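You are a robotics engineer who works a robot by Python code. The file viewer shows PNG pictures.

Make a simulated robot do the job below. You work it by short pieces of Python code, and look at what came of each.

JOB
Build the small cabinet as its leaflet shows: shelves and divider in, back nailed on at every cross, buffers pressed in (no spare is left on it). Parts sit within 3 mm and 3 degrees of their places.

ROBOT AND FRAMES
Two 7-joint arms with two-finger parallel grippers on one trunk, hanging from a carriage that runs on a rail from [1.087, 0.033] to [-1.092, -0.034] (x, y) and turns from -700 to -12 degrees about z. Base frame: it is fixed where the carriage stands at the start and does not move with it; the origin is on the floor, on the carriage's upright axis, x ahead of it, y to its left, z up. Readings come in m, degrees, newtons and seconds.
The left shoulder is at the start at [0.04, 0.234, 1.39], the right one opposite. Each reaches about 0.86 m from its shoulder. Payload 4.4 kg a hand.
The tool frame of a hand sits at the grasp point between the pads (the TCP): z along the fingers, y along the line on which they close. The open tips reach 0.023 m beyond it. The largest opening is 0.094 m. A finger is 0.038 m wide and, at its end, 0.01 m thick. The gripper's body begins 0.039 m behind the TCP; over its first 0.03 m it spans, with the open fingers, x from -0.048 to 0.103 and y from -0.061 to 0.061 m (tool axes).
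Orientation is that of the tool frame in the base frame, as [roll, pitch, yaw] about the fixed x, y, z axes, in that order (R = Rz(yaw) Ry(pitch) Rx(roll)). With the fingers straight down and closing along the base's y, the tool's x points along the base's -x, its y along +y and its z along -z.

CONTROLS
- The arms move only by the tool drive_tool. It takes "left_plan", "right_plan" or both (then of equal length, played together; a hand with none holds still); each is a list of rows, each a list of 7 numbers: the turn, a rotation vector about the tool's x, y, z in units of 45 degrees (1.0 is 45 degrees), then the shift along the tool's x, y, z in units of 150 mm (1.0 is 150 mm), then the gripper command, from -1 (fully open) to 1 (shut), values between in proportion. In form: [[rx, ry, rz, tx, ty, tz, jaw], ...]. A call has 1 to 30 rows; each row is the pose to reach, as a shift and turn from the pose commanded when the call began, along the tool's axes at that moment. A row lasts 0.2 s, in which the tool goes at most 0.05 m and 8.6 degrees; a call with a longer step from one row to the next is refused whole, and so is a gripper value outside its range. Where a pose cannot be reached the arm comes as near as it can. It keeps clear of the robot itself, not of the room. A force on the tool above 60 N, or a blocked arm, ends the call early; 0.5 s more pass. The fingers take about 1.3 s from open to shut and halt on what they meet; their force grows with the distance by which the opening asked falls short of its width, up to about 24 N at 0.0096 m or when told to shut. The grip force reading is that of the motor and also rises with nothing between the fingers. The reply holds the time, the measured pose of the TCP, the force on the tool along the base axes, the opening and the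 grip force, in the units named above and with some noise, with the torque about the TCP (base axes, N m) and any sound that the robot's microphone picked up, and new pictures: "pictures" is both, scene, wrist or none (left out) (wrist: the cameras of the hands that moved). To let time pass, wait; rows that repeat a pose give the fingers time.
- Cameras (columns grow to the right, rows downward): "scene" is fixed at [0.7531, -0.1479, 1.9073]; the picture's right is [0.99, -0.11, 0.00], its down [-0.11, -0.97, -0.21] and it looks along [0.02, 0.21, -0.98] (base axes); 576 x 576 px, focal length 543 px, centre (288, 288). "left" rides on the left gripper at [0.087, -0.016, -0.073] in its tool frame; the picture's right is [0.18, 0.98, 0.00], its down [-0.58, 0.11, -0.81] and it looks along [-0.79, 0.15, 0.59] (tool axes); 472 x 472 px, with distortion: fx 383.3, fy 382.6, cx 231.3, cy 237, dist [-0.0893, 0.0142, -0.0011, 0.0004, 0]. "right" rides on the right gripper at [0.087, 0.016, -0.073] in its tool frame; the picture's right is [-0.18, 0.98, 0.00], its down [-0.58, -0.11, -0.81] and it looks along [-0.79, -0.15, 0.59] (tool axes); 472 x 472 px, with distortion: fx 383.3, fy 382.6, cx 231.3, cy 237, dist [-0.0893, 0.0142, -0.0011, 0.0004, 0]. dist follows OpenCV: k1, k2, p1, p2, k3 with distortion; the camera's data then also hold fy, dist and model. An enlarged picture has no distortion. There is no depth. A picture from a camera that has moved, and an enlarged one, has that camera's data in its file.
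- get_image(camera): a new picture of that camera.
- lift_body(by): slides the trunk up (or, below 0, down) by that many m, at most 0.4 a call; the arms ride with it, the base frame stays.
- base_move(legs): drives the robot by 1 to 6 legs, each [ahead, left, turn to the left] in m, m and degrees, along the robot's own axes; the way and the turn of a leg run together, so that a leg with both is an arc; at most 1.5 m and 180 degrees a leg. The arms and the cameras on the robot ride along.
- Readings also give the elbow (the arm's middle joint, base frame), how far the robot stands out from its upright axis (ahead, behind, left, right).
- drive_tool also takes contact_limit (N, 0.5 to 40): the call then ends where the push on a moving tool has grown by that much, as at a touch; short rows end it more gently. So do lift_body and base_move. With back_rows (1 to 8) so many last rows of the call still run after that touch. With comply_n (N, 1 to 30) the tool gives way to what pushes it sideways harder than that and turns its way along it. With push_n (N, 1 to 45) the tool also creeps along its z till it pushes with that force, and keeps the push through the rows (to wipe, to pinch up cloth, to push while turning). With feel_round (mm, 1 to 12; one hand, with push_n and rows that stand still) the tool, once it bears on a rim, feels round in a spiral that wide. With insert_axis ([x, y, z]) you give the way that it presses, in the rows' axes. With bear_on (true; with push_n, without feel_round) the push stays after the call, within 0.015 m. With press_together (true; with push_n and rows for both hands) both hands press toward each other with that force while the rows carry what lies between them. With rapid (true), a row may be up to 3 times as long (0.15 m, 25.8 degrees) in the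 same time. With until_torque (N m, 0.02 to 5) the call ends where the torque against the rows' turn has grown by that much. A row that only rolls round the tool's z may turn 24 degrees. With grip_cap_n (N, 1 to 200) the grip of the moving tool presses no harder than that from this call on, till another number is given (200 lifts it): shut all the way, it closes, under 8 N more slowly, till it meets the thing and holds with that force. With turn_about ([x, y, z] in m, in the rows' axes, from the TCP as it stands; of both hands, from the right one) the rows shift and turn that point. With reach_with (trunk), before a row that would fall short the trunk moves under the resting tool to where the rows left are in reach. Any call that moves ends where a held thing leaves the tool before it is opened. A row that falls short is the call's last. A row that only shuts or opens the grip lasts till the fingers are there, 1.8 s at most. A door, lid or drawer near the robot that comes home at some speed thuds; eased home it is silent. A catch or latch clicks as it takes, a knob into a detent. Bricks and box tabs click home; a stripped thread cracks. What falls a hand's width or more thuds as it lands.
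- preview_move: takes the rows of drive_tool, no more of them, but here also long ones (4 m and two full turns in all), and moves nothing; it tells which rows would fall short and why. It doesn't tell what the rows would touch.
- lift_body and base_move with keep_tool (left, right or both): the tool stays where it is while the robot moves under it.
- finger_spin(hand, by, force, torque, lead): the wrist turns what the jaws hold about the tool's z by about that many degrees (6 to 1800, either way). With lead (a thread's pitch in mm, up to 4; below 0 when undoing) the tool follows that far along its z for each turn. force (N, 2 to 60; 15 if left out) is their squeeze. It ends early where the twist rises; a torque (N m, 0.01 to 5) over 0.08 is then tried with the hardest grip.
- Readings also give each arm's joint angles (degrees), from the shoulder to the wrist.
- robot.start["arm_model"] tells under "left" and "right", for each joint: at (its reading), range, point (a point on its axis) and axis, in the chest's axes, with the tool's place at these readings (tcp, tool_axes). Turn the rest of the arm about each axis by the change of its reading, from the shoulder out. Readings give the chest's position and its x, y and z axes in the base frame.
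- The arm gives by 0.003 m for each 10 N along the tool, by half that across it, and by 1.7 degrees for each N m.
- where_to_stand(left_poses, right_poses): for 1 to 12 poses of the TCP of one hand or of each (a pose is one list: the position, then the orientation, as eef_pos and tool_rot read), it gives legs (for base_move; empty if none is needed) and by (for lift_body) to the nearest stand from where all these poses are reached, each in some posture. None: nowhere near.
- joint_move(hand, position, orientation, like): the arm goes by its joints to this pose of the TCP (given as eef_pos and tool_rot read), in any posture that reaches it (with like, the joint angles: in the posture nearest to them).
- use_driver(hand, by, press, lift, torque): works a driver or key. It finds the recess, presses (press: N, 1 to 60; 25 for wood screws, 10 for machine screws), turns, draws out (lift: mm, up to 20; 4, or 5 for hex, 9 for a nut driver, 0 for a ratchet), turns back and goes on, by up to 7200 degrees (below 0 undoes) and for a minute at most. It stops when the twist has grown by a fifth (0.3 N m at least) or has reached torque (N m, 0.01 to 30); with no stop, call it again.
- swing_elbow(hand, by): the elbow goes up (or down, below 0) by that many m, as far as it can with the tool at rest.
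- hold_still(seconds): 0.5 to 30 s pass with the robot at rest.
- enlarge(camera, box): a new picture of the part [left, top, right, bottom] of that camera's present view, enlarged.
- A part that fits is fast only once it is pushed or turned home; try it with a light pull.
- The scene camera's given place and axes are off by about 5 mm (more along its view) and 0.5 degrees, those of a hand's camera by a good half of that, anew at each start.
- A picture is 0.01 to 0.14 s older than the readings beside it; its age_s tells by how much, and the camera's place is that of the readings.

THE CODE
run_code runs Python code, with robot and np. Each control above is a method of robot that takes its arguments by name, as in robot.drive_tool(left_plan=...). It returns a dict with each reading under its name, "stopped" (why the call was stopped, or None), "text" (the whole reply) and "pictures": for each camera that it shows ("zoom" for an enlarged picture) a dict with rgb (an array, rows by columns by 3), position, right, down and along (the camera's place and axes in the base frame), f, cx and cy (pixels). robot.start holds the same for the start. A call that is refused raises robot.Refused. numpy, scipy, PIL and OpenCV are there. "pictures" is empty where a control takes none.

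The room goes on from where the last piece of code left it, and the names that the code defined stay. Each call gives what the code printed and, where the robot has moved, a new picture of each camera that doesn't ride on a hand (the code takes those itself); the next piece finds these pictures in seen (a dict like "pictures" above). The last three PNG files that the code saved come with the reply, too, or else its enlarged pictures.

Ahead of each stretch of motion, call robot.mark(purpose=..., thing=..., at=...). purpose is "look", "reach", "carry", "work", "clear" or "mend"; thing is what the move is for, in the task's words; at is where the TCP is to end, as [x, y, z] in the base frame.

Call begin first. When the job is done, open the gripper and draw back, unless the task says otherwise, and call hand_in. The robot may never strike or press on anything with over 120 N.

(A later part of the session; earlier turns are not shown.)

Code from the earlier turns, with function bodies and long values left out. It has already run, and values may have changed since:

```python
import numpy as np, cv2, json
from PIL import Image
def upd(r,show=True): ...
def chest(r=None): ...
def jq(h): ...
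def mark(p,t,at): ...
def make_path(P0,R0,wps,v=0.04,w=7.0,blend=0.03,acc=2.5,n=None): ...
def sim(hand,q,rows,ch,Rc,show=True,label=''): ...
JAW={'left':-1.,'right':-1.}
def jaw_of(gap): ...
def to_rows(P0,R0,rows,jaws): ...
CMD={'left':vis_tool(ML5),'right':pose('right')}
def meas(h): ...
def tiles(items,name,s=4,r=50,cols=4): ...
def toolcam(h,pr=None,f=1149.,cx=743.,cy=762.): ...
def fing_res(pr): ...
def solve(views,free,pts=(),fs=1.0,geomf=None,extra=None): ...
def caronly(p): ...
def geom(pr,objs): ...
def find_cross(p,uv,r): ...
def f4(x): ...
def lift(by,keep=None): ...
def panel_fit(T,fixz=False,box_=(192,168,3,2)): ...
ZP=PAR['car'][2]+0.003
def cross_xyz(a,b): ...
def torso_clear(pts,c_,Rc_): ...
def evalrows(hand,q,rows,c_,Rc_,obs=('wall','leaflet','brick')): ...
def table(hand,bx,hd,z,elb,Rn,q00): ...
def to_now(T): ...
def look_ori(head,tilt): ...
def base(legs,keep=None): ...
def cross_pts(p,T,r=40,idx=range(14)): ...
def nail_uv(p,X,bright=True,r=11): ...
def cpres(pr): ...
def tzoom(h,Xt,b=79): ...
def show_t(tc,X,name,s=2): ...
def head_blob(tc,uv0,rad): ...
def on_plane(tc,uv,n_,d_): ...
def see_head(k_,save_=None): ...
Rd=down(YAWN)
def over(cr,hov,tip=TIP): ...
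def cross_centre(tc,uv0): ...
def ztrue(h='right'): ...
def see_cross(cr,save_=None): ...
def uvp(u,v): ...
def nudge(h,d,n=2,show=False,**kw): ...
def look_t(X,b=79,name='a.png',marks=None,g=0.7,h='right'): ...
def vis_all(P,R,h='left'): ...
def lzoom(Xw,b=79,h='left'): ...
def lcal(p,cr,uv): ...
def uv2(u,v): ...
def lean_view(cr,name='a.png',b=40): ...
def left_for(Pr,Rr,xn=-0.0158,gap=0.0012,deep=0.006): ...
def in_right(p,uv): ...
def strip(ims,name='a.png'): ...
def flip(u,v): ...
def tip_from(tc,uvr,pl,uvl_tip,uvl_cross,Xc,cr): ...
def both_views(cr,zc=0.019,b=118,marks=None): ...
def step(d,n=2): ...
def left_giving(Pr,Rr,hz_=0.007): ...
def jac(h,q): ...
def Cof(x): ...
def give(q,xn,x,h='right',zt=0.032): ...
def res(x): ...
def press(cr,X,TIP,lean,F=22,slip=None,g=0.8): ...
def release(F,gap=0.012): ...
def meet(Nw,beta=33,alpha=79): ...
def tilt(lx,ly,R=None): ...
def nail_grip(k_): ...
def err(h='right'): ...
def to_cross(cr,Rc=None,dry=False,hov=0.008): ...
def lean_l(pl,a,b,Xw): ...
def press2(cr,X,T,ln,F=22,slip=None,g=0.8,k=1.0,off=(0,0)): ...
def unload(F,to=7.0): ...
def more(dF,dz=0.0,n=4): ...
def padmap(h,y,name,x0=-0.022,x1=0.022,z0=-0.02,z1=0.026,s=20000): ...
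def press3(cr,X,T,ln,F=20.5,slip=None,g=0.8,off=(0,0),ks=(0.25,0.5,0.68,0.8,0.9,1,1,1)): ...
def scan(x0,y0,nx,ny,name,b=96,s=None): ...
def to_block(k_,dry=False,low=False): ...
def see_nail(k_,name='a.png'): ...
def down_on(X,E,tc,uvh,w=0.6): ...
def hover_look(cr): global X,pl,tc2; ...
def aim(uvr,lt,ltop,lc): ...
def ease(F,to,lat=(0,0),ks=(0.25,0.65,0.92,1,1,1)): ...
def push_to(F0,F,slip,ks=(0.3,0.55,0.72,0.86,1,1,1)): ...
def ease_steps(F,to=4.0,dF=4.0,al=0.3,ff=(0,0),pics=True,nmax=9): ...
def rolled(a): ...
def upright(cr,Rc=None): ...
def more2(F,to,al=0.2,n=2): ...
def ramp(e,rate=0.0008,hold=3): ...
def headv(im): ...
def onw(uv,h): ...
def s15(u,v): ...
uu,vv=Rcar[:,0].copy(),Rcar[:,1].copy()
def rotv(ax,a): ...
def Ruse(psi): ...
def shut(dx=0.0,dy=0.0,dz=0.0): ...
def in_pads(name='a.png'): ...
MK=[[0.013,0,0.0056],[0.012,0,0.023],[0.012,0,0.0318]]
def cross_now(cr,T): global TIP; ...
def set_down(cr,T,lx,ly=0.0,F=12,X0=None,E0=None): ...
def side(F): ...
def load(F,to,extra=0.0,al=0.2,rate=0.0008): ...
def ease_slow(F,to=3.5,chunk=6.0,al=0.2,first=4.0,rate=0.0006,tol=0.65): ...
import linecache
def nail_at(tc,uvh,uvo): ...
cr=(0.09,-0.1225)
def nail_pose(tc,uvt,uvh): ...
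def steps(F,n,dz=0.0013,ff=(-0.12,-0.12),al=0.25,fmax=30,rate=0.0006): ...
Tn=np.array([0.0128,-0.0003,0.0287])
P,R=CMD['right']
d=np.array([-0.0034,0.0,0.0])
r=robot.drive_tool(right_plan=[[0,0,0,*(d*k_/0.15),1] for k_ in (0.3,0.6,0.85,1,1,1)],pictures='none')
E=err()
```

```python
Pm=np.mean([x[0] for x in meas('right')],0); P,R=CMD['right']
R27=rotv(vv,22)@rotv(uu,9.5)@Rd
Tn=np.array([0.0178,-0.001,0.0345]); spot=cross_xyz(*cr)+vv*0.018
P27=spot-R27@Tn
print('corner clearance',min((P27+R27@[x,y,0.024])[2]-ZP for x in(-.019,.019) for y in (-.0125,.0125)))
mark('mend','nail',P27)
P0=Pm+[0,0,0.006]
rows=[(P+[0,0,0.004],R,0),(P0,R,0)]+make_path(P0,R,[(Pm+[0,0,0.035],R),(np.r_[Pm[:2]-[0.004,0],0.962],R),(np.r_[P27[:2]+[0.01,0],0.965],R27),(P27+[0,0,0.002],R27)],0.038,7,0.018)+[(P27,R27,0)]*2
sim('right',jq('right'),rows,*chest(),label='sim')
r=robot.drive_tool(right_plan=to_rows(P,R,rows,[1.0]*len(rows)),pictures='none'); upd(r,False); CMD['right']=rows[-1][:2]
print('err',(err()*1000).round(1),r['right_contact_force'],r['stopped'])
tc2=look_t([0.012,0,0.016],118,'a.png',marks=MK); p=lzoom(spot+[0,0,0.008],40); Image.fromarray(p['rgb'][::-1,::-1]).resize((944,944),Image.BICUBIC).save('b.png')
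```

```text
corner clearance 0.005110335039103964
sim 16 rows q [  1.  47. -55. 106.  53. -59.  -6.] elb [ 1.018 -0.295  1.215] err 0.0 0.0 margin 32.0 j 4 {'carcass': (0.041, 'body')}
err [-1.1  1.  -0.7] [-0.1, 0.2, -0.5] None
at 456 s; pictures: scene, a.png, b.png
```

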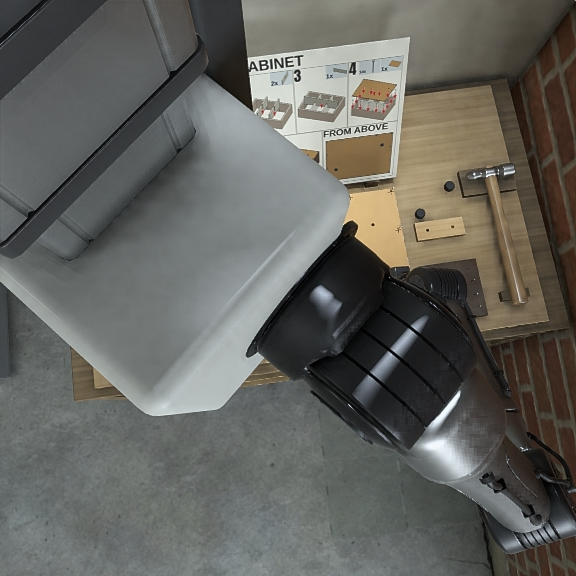

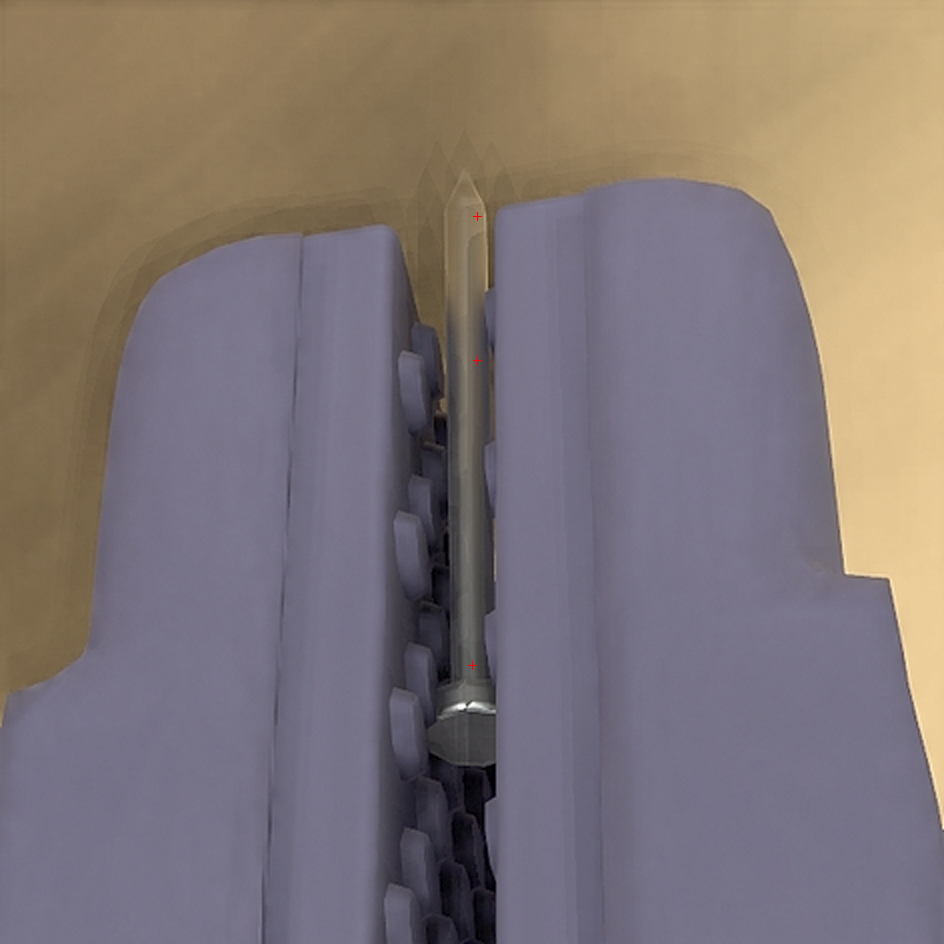

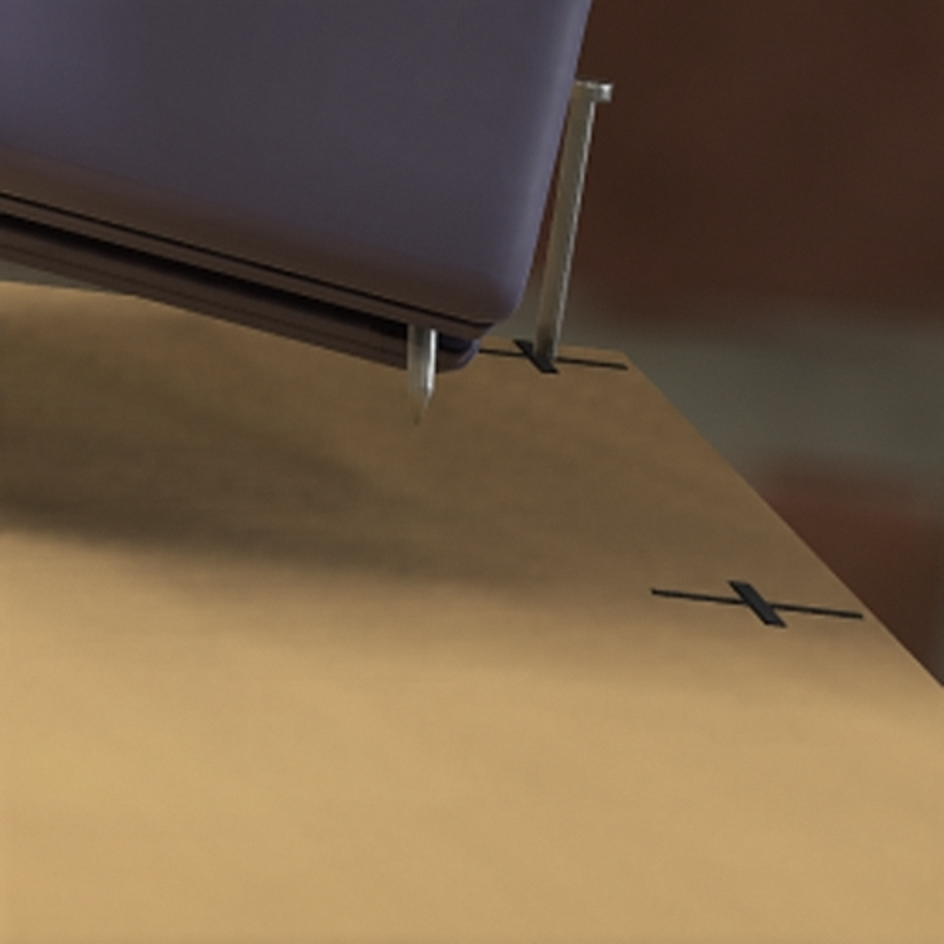

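```python
r=robot.drive_tool(right_plan=[[0,0,0,0,0,0,jaw_of(0.0052)]],pictures='none'); upd(r,False); JAW['right']=jaw_of(0.0052)
print(r['right_finger_gap'],r['right_contact_force'],(err()*1000).round(1))
tc2=look_t([0.012,0,0.024],118,'a.png',marks=MK); p=lzoom(spot+[0,0,0.008],40); Image.fromarray(p['rgb'][::-1,::-1]).save('b.png')
```

```text
0.0045 [-0.1, -0.3, 0.3] [-1.1  1.  -0.8]
at 457 s; pictures: scene, a.png, b.png
```

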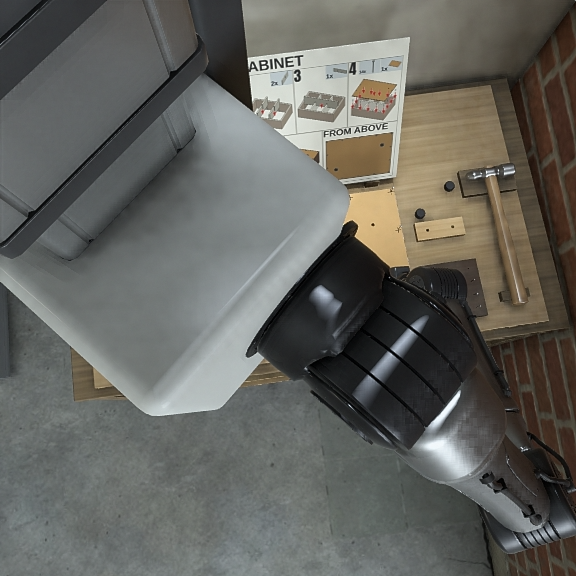

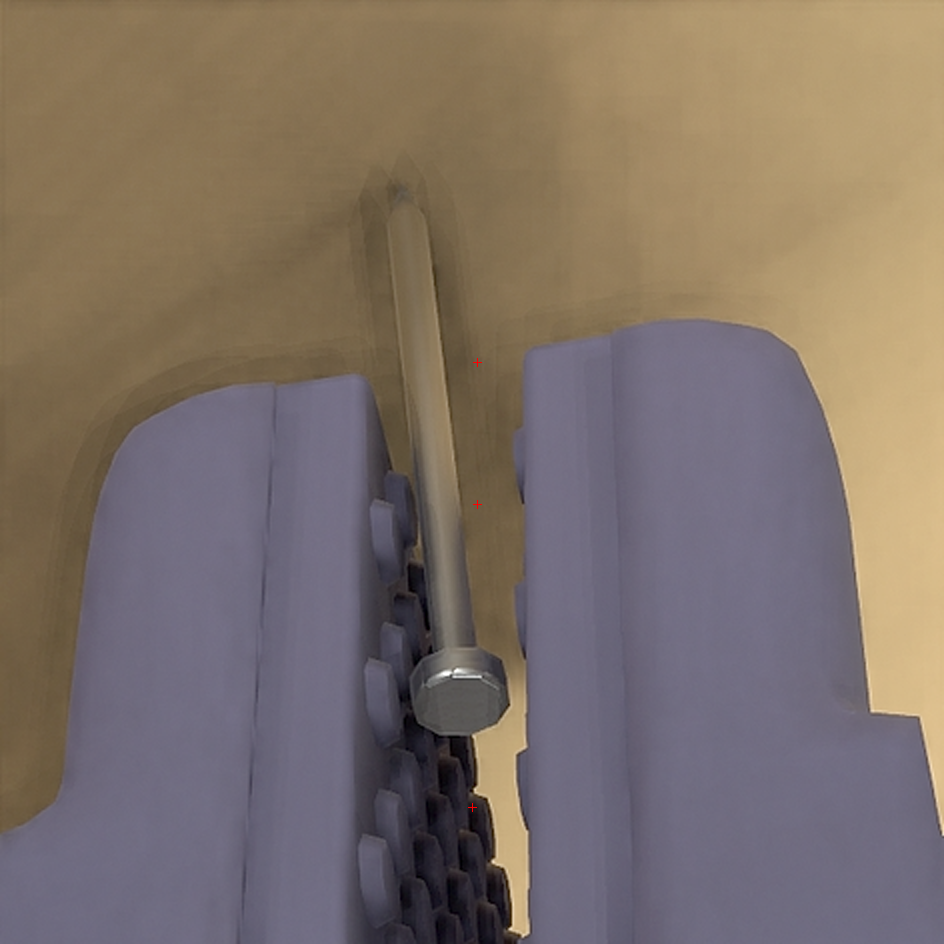

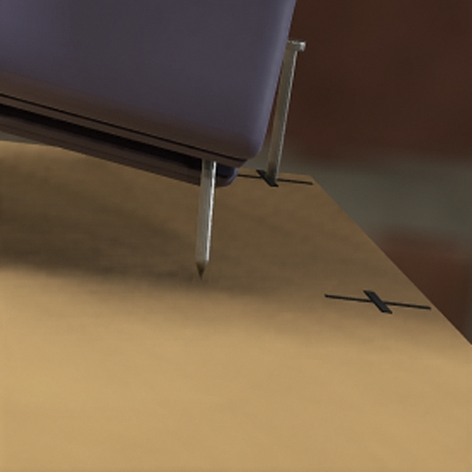

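```python
nail_pose(tc2,(400,186),(460,703))
r=robot.drive_tool(right_plan=[[0,0,0,0,0,0,1]]*2,pictures='none'); upd(r,False); JAW['right']=1.0; print(r['right_finger_gap'])
TIP=np.array([0.0183,-0.0005,0.0352]); upright(cr); hover_look(cr)
```

```text
tip [17.5 -2.1 36.2] head [13.5 -0.3 10.4]
tip [18.  -2.  35.4] head [14.3 -0.2  9.5]
tip [18.5 -1.9 34.6] head [15.  -0.1  8.7]
0.0022
err [ 0.4  0.9 -1.3] 0.0022
cross in tool [19.5 -0.6 43.1] expected [18.3 -1.2 43.1] score 0.82
at 459 s; pictures: scene, b.png, a.png
```

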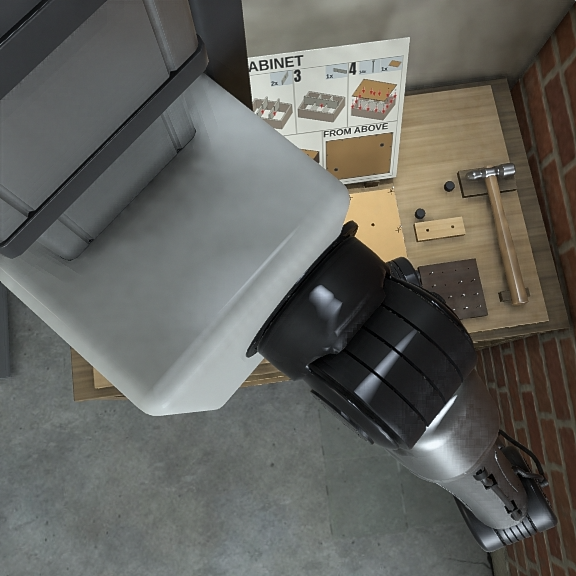

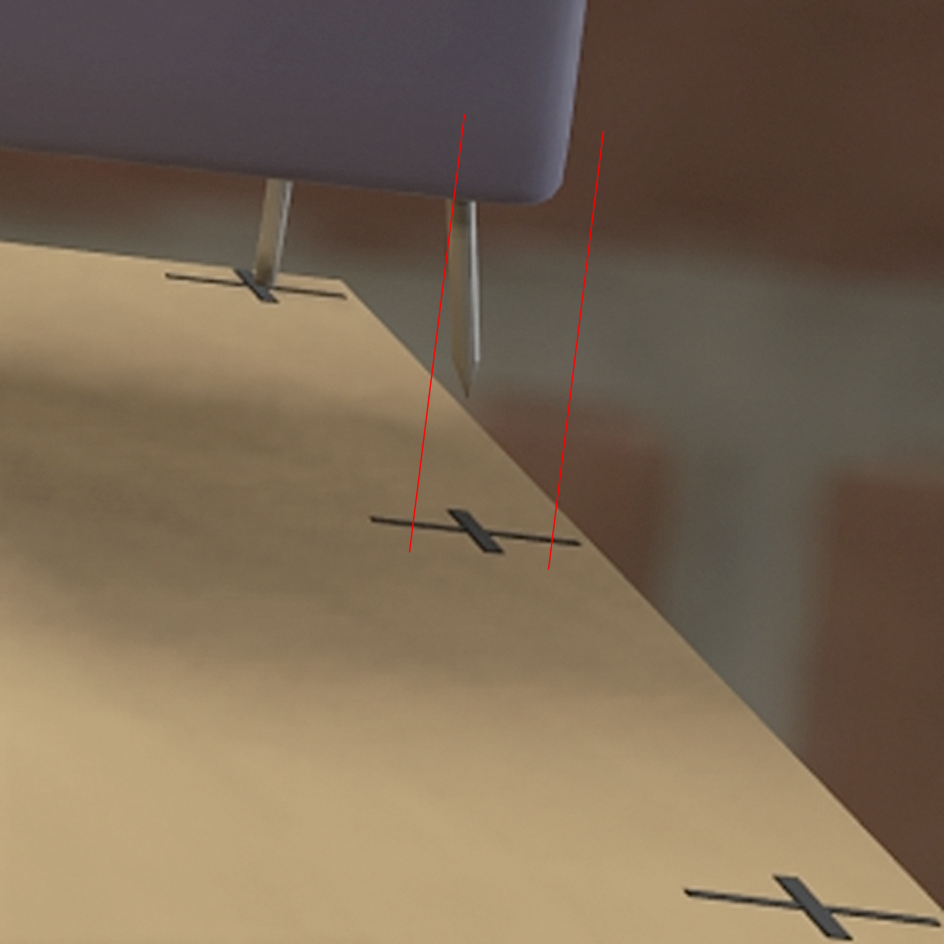

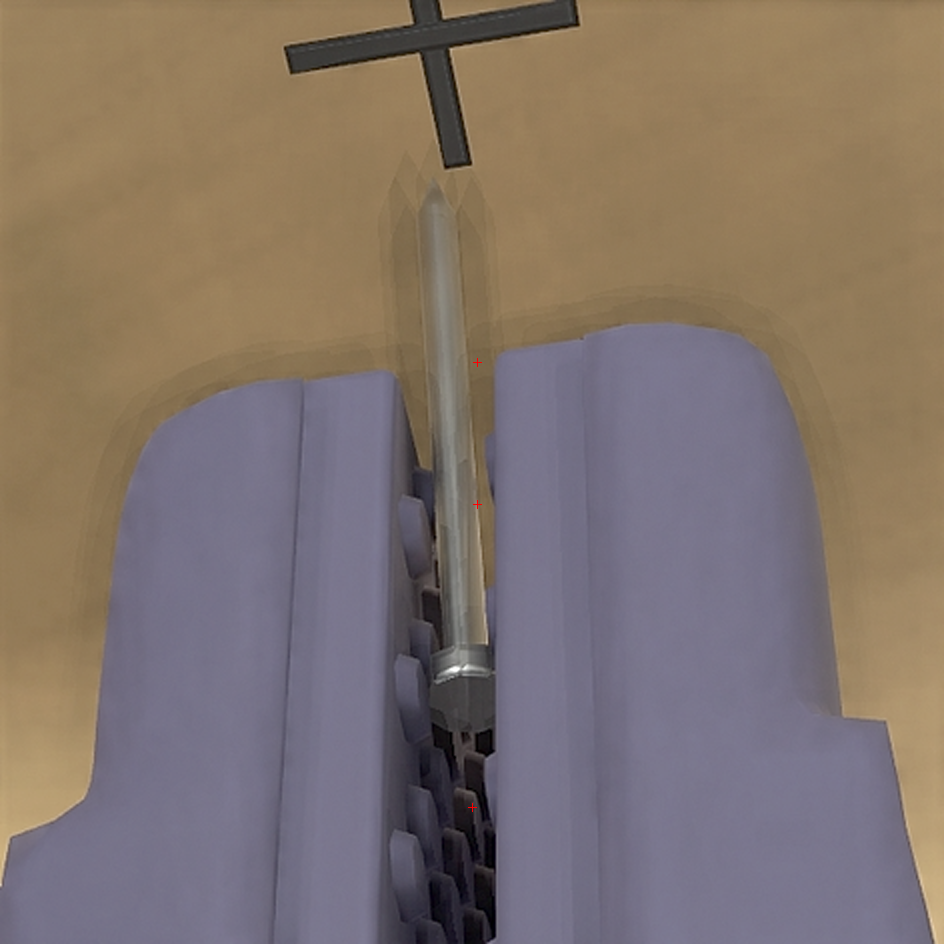

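```python
T_,lx=aim((433,181),(467,398),(461,202),(475,531))
print('head',((T_-0.0262*np.array([np.sin(lx),0,np.cos(lx)]))*1000).round(1))
F,im=set_down(cr,T_,lx*1.0,np.radians(-0.8),F=11); ims=[im]; strip(ims); pl=lean_view(cr,'b.png',30)
```

```text
tip [18.03 -0.67 35.39] cross [19.46 -0.59 43.15] lean 8.6
head [14.1 -0.7  9.5]
near: cross-tip [0.3 0.2 2.7] err [-0.1  1.6  0. ] 0.77 [0.5, 0.9, -0.3]
down F [-0.18  1.58 13.01] gv [0.05 0.07 0.35] head 504
at 462 s; pictures: scene, a.png, b.png
```

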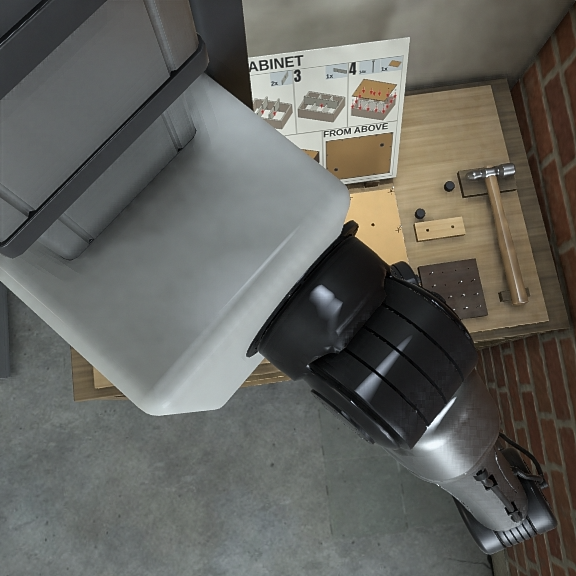

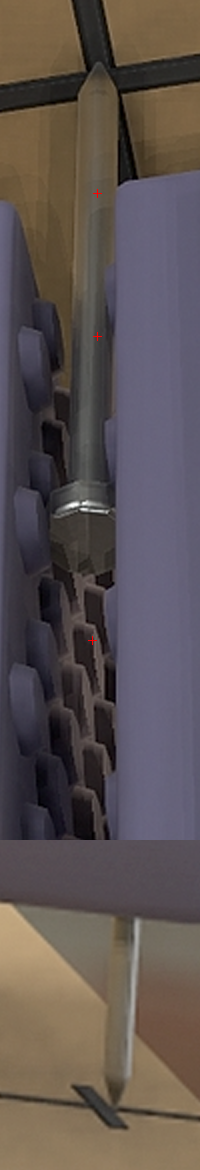

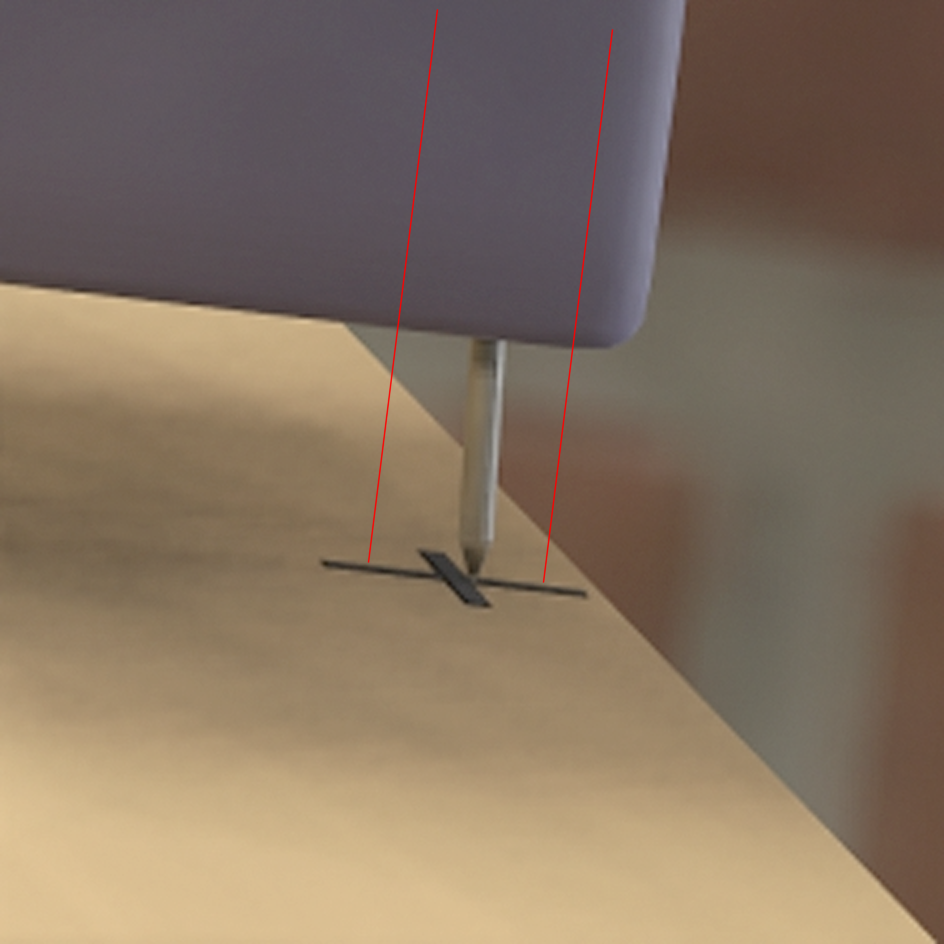

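```python
F=ramp(np.array([-0.0002,-0.0004,-0.0032]),rate=0.0008); strip(ims); pl=lean_view(cr,'b.png',30)
```

```text
[-0.2 -0.4 -3.2] F [ 0.23 -0.03 15.63] T [-0.2, -0.03, -0.01] z 0.9199 head 526
at 463 s; pictures: scene, a.png, b.png
```

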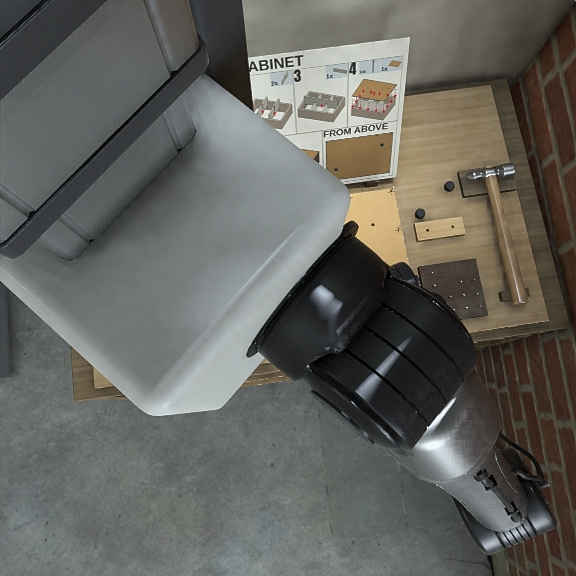

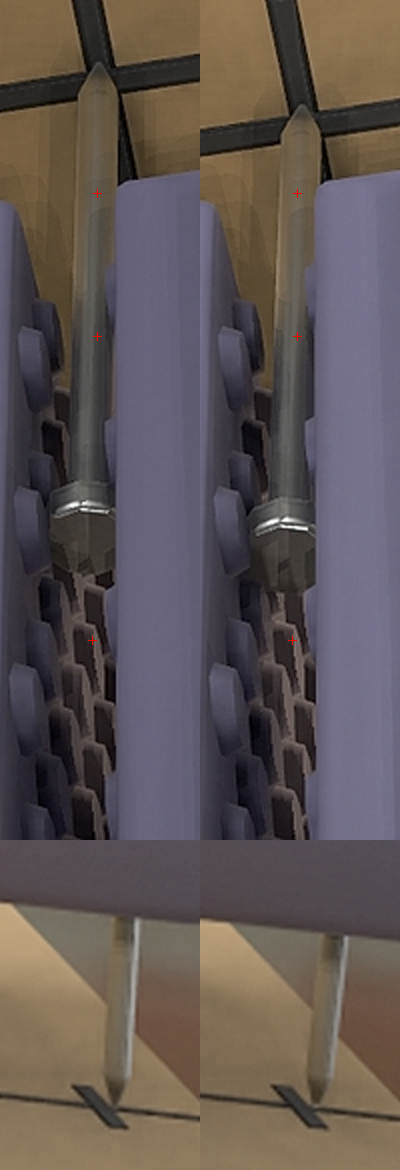

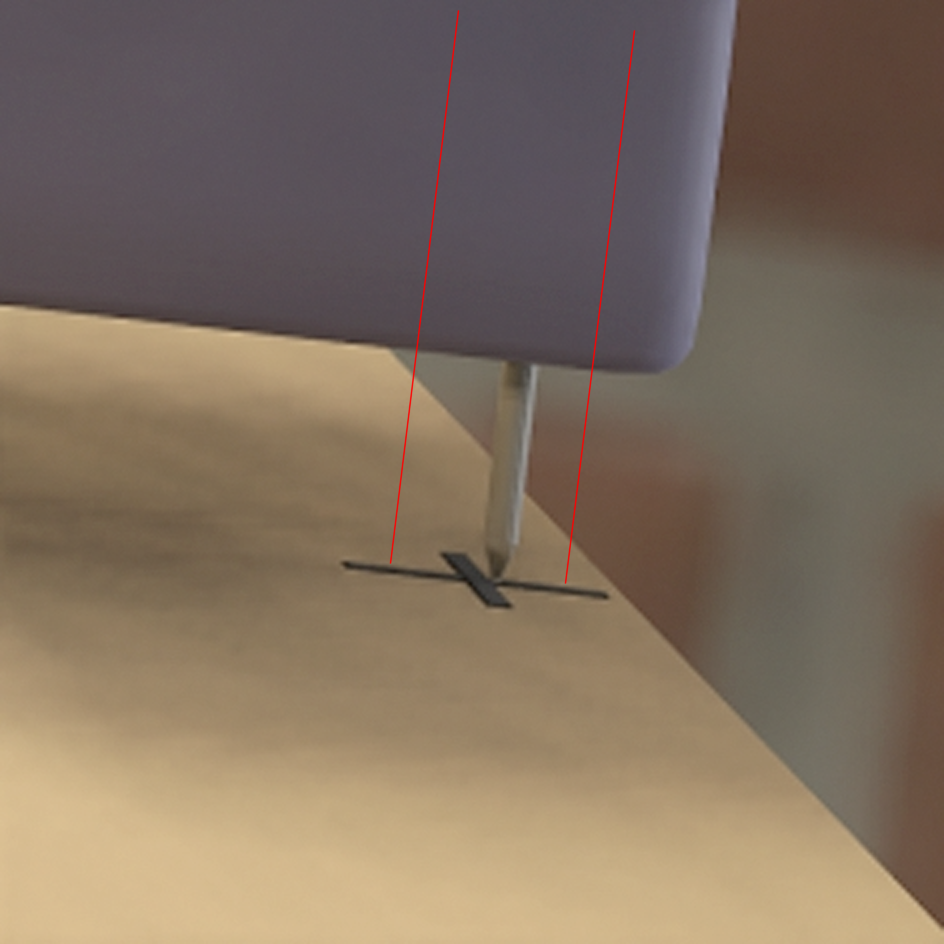

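```python
F=ramp(np.array([0.0,0.0,-0.0029]),rate=0.0007); strip(ims[1:])
```

```text
[ 0.   0.  -2.9] F [ 0.    0.25 15.74] T [-0.24, 0.0, -0.02] z 0.916 head 584
at 465 s; pictures: scene, a.png
```

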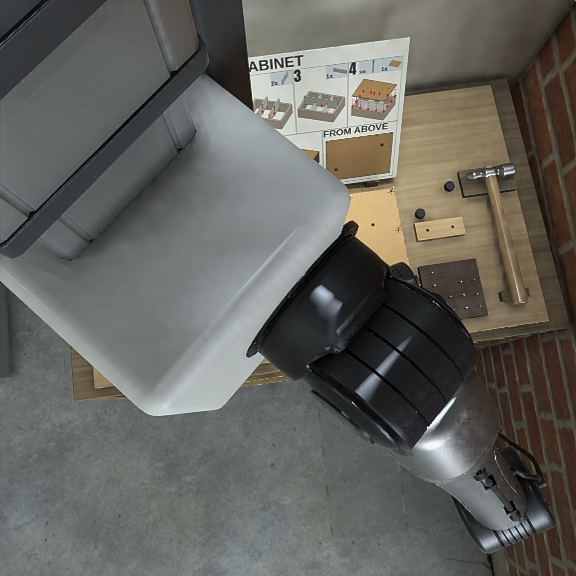

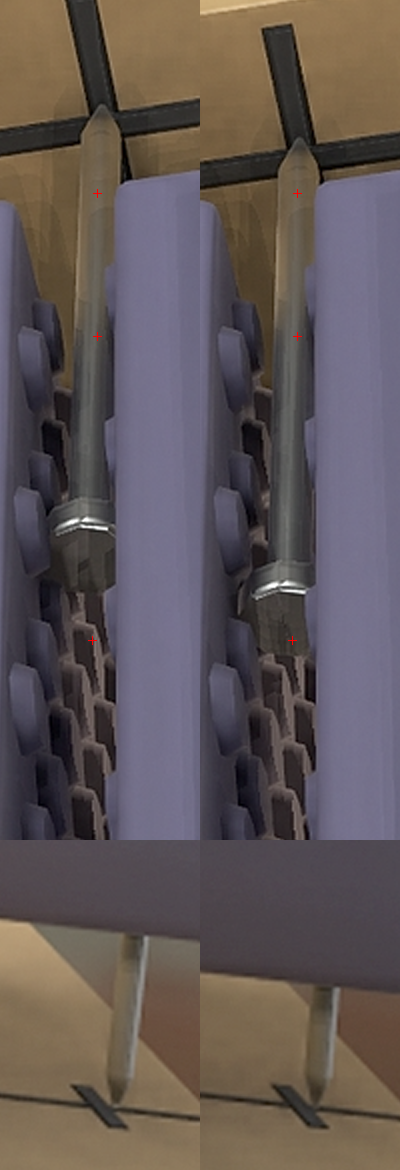

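```python
F=ramp(np.array([-0.0001,-0.0001,-0.0012]),rate=0.0005); strip(ims[2:])
```

```text
[-0.1 -0.1 -1.2] F [-0.06  0.79 14.76] T [-0.14, 0.02, 0.0] z 0.9142 head 622
at 466 s; pictures: scene, a.png
```

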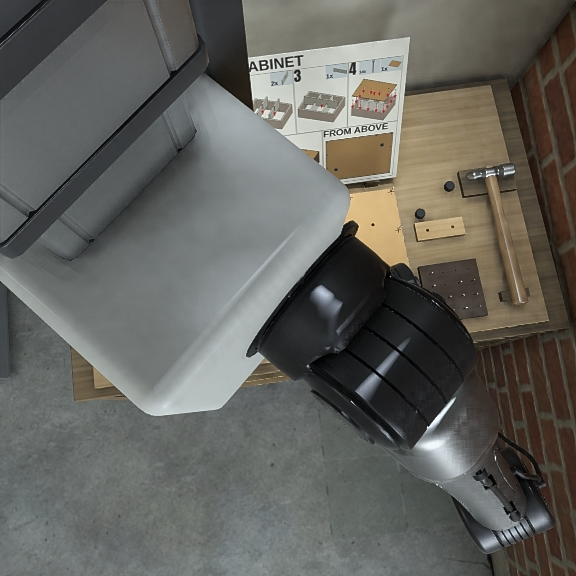

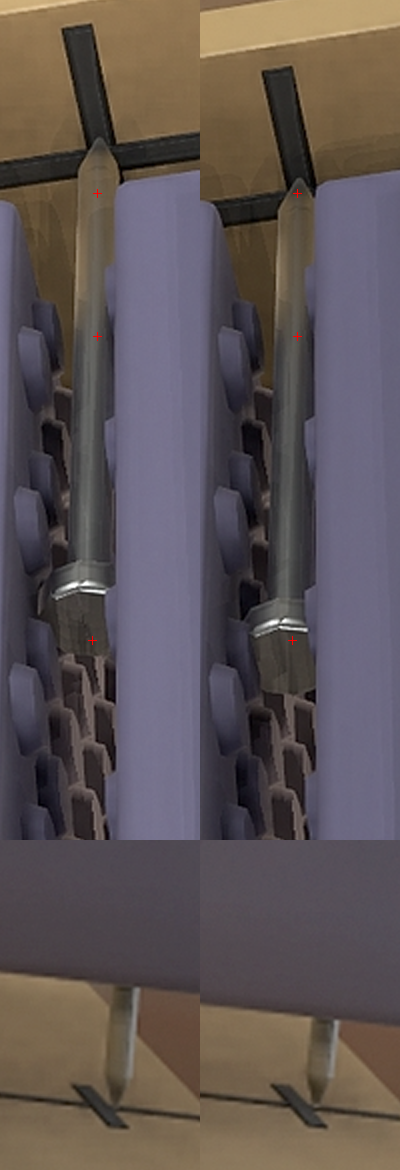

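```python
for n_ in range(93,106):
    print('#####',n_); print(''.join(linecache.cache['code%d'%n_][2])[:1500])
s1=robot.enlarge(camera='scene',box=[396,166,492,262])['pictures']['zoom']; Image.fromarray(s1['rgb']).resize((944,944),Image.BICUBIC).save('a.png')
```

```text
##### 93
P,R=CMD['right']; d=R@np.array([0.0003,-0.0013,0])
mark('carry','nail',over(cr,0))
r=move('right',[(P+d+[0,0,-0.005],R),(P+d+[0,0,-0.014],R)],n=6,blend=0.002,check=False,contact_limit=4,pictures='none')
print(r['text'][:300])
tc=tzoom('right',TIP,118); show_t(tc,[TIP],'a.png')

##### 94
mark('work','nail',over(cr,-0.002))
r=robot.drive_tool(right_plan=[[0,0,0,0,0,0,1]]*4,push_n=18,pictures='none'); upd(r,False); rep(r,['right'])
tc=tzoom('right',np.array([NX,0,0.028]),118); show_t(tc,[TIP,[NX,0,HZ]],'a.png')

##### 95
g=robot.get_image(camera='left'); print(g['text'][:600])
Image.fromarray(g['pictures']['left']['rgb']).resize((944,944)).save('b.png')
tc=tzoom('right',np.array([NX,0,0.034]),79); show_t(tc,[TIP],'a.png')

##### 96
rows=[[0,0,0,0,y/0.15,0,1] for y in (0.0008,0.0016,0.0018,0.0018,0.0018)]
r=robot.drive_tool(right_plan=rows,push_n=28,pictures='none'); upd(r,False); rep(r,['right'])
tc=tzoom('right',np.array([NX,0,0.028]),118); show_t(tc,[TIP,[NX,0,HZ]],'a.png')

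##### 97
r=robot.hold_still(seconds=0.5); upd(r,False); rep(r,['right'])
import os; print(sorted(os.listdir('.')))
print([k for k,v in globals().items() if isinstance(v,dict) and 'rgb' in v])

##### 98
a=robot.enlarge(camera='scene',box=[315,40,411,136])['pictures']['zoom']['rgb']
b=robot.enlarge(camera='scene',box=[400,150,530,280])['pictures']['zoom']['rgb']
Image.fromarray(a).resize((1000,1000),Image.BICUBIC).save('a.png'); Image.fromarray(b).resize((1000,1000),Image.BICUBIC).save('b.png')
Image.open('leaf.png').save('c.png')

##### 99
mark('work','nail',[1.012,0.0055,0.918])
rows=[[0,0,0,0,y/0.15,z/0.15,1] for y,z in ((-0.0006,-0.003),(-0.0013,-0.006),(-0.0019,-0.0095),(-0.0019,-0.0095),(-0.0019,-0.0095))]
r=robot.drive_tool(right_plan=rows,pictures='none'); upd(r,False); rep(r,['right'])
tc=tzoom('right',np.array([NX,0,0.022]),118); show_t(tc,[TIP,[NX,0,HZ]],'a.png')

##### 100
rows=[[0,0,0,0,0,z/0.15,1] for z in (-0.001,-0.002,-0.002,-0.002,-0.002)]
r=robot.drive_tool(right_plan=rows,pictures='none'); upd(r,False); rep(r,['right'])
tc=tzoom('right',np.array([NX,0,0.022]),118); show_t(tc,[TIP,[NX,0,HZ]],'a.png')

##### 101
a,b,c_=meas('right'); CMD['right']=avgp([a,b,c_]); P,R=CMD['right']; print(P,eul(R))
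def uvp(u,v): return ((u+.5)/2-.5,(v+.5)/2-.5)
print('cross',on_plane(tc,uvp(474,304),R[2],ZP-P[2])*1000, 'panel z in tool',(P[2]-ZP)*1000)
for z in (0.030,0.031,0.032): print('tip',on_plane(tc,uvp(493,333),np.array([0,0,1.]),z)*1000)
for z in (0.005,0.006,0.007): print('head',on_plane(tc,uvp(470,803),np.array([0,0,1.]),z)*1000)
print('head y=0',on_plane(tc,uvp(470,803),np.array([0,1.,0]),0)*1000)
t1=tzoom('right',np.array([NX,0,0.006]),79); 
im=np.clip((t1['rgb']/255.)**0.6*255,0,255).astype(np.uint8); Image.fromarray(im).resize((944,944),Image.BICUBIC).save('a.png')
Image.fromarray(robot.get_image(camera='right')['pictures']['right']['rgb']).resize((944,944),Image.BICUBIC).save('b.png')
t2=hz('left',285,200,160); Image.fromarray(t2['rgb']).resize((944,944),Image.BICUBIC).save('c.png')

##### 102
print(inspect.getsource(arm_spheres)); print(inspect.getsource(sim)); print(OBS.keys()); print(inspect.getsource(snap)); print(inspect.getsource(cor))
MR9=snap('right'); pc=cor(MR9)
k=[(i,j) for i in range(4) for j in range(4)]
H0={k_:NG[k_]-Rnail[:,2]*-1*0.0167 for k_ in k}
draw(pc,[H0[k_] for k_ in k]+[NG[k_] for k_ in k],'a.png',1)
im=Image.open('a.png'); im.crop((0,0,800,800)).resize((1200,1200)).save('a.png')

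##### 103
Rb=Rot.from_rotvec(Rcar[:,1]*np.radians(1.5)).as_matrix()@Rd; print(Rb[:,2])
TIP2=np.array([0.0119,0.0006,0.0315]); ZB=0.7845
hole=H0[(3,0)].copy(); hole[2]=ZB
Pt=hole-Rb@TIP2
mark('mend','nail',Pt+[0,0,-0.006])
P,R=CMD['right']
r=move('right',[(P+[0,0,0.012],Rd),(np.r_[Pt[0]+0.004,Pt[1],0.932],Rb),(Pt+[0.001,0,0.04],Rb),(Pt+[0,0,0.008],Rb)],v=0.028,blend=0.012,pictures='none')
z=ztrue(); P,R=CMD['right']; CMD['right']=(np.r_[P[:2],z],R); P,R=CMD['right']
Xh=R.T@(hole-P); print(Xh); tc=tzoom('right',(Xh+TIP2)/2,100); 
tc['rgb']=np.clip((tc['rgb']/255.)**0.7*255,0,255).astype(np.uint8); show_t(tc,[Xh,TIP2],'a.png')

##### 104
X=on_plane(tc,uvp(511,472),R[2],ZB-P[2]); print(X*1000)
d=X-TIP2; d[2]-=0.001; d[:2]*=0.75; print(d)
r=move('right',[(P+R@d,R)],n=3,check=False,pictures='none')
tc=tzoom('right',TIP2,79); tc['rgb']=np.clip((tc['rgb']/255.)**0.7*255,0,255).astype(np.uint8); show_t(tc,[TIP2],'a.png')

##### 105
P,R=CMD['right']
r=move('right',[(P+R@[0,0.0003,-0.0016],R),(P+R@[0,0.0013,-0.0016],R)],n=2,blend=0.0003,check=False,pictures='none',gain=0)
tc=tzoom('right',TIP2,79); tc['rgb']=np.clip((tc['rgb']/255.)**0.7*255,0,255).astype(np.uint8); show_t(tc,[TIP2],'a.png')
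at 466 s; pictures: a.png
```

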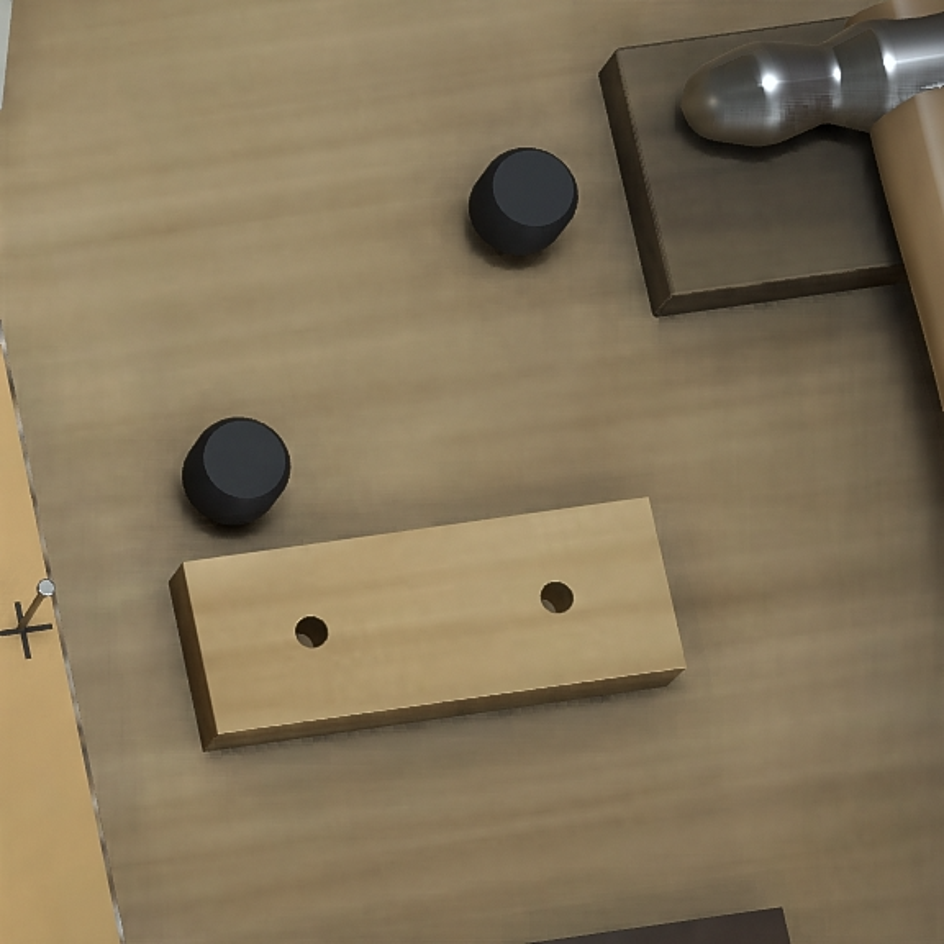

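```python
P,R=CMD['right']; e=np.array([-0.0004,-0.0001,-0.0068]); t=R.T@e
mark('work','nail',P+e)
r=robot.drive_tool(right_plan=[[0,0,0,*(t/0.15),1]]*4,pictures='none'); upd(r,False); CMD['right']=(P+e,R)
F=np.array(r['right_mean force']); im=both_views(cr,marks=MK); ims.append(im)
print(F,r['right_contact_force'],r['right_wrist_torque'],r['right_eef_pos'],headv(im),r['right_finger_gap'],r['right_grasp_force']); strip(ims[-2:]); pl=lean_view(cr,'b.png',30)
```

```text
[ 0.21  0.   15.74] [0.6, -0.2, 15.6] [-0.22, -0.01, 0.03] [0.9291, 0.0019, 0.9086] 741 0.0022 24.0
at 467 s; pictures: scene, a.png, b.png
```

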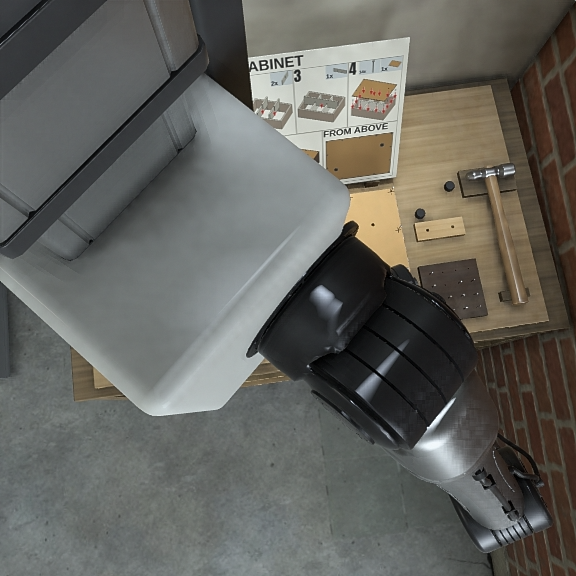

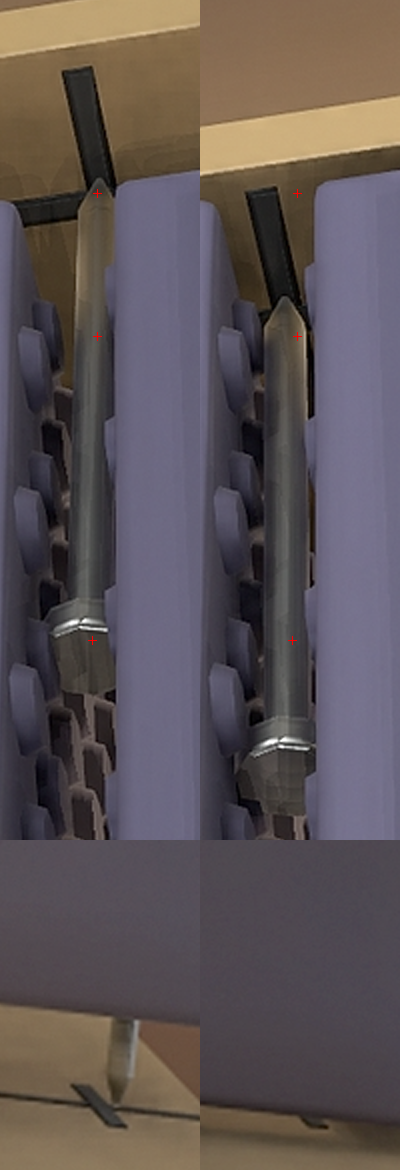

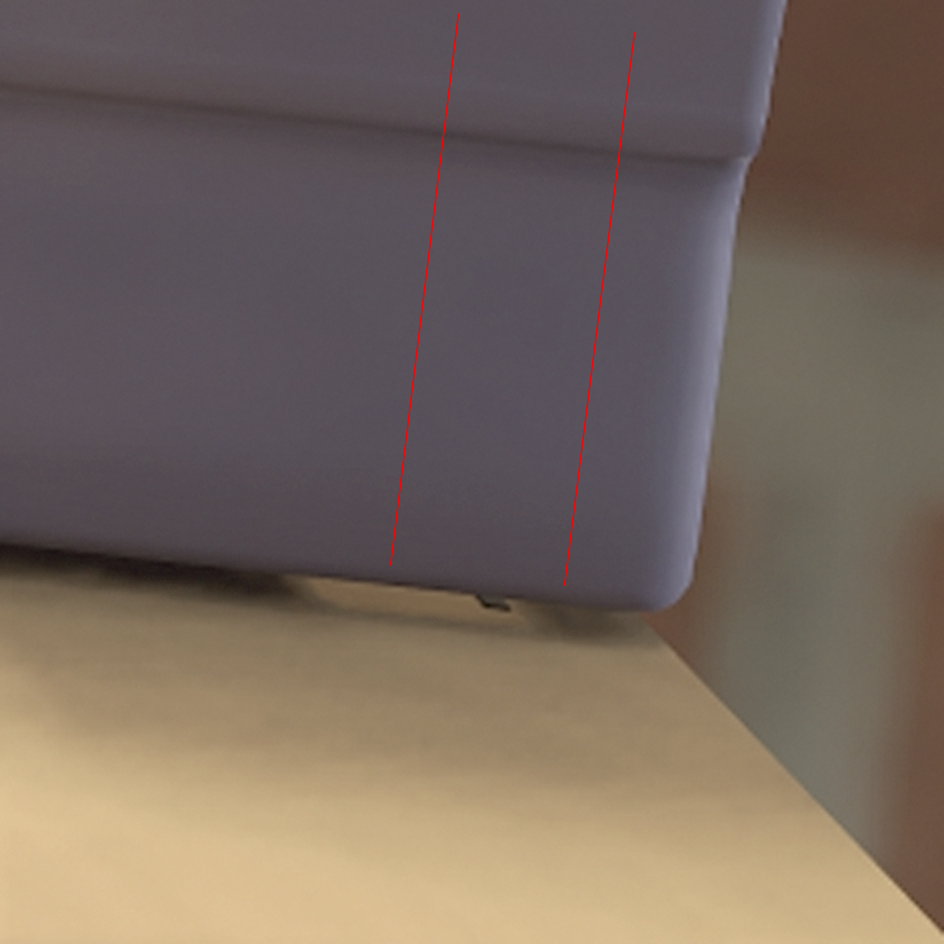

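```python
def reseat(Tn,pitch=0.0,roll=22):
    global spot,tc2
    Pm=np.mean([x[0] for x in meas('right')],0); P,R=CMD['right']
    R27=rotv(vv,roll)@rotv(uu,pitch)@Rd; spot=cross_xyz(*cr)+np.array([0,1,0])*0.018*(-np.sign(cr[1]) if abs(cr[1])>0.1 else 0)+uu*0.018*(-np.sign(cr[0]) if abs(cr[0])>0.17 else 0)
    P27=spot-R27@Tn; mark('mend','nail',P27)
    rows=[(P+[0.0005,0.0005,0.004],R,0),(Pm+[0,0,0.004],R,0)]+make_path(Pm+[0,0,0.004],R,[(Pm+[0,0.002,0.013],R),(P27+[0,0,0.005],R27),(P27,R27)],0.02,7,0.004)+[(P27,R27,0)]
    r=robot.drive_tool(right_plan=to_rows(P,R,rows,[1.0]*len(rows)),pictures='none'); upd(r,False); CMD['right']=rows[-1][:2]
    E=err(); print('err',(E*1000).round(1),'height error',round((R27@E)[2]*1000,1),r['right_contact_force'],r['stopped'])
    if abs((R27@E)[2])>0.002: return
    r=robot.drive_tool(right_plan=[[0,0,0,0,0,0,jaw_of(0.0052)]],pictures='none'); upd(r,False); JAW['right']=jaw_of(0.0052)
    tc2=look_t([0.012,0,0.024],118,'a.png',marks=MK); p=lzoom(spot+[0,0,0.008],40); Image.fromarray(p['rgb'][::-1,::-1]).save('b.png')
reseat(np.array([0.0134,-0.001,0.0336]),0.0)
```

```text
err [-0.4 -1.   0.4] height error -0.8 [0.4, -1.3, 0.4] None
at 470 s; pictures: scene, a.png, b.png
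```

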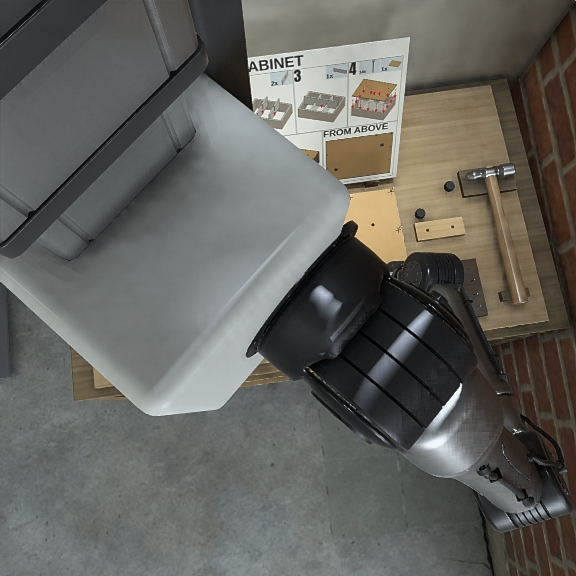

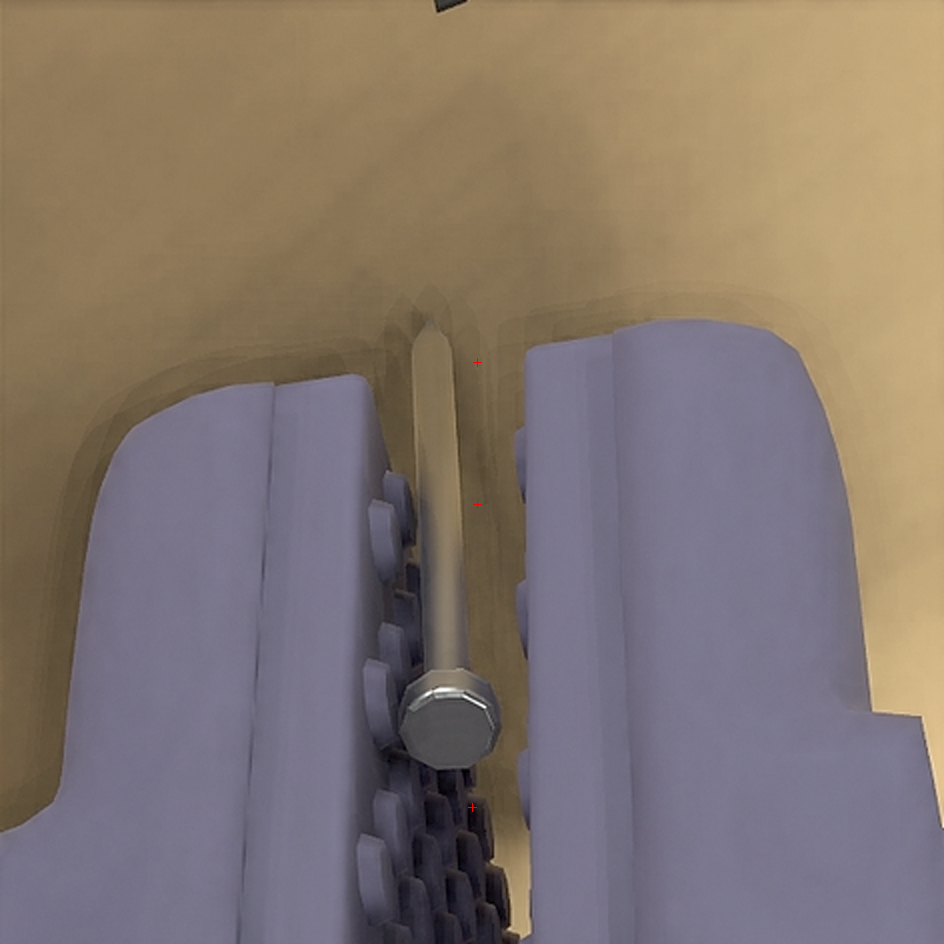

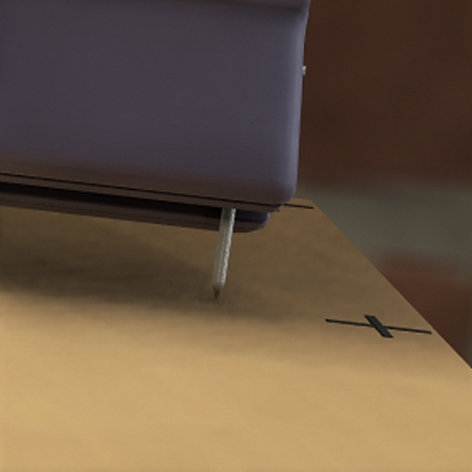

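```python
nail_pose(tc2,(430,315),(450,730))
```

```text
tip [13.2 -1.7 33.6] head [15.  -0.4  7.5]
tip [13.7 -1.6 32.9] head [15.6 -0.3  6.8]
tip [14.2 -1.5 32.2] head [16.2 -0.2  6.1]
at 470 s; pictures: none, as the robot has not moved
```

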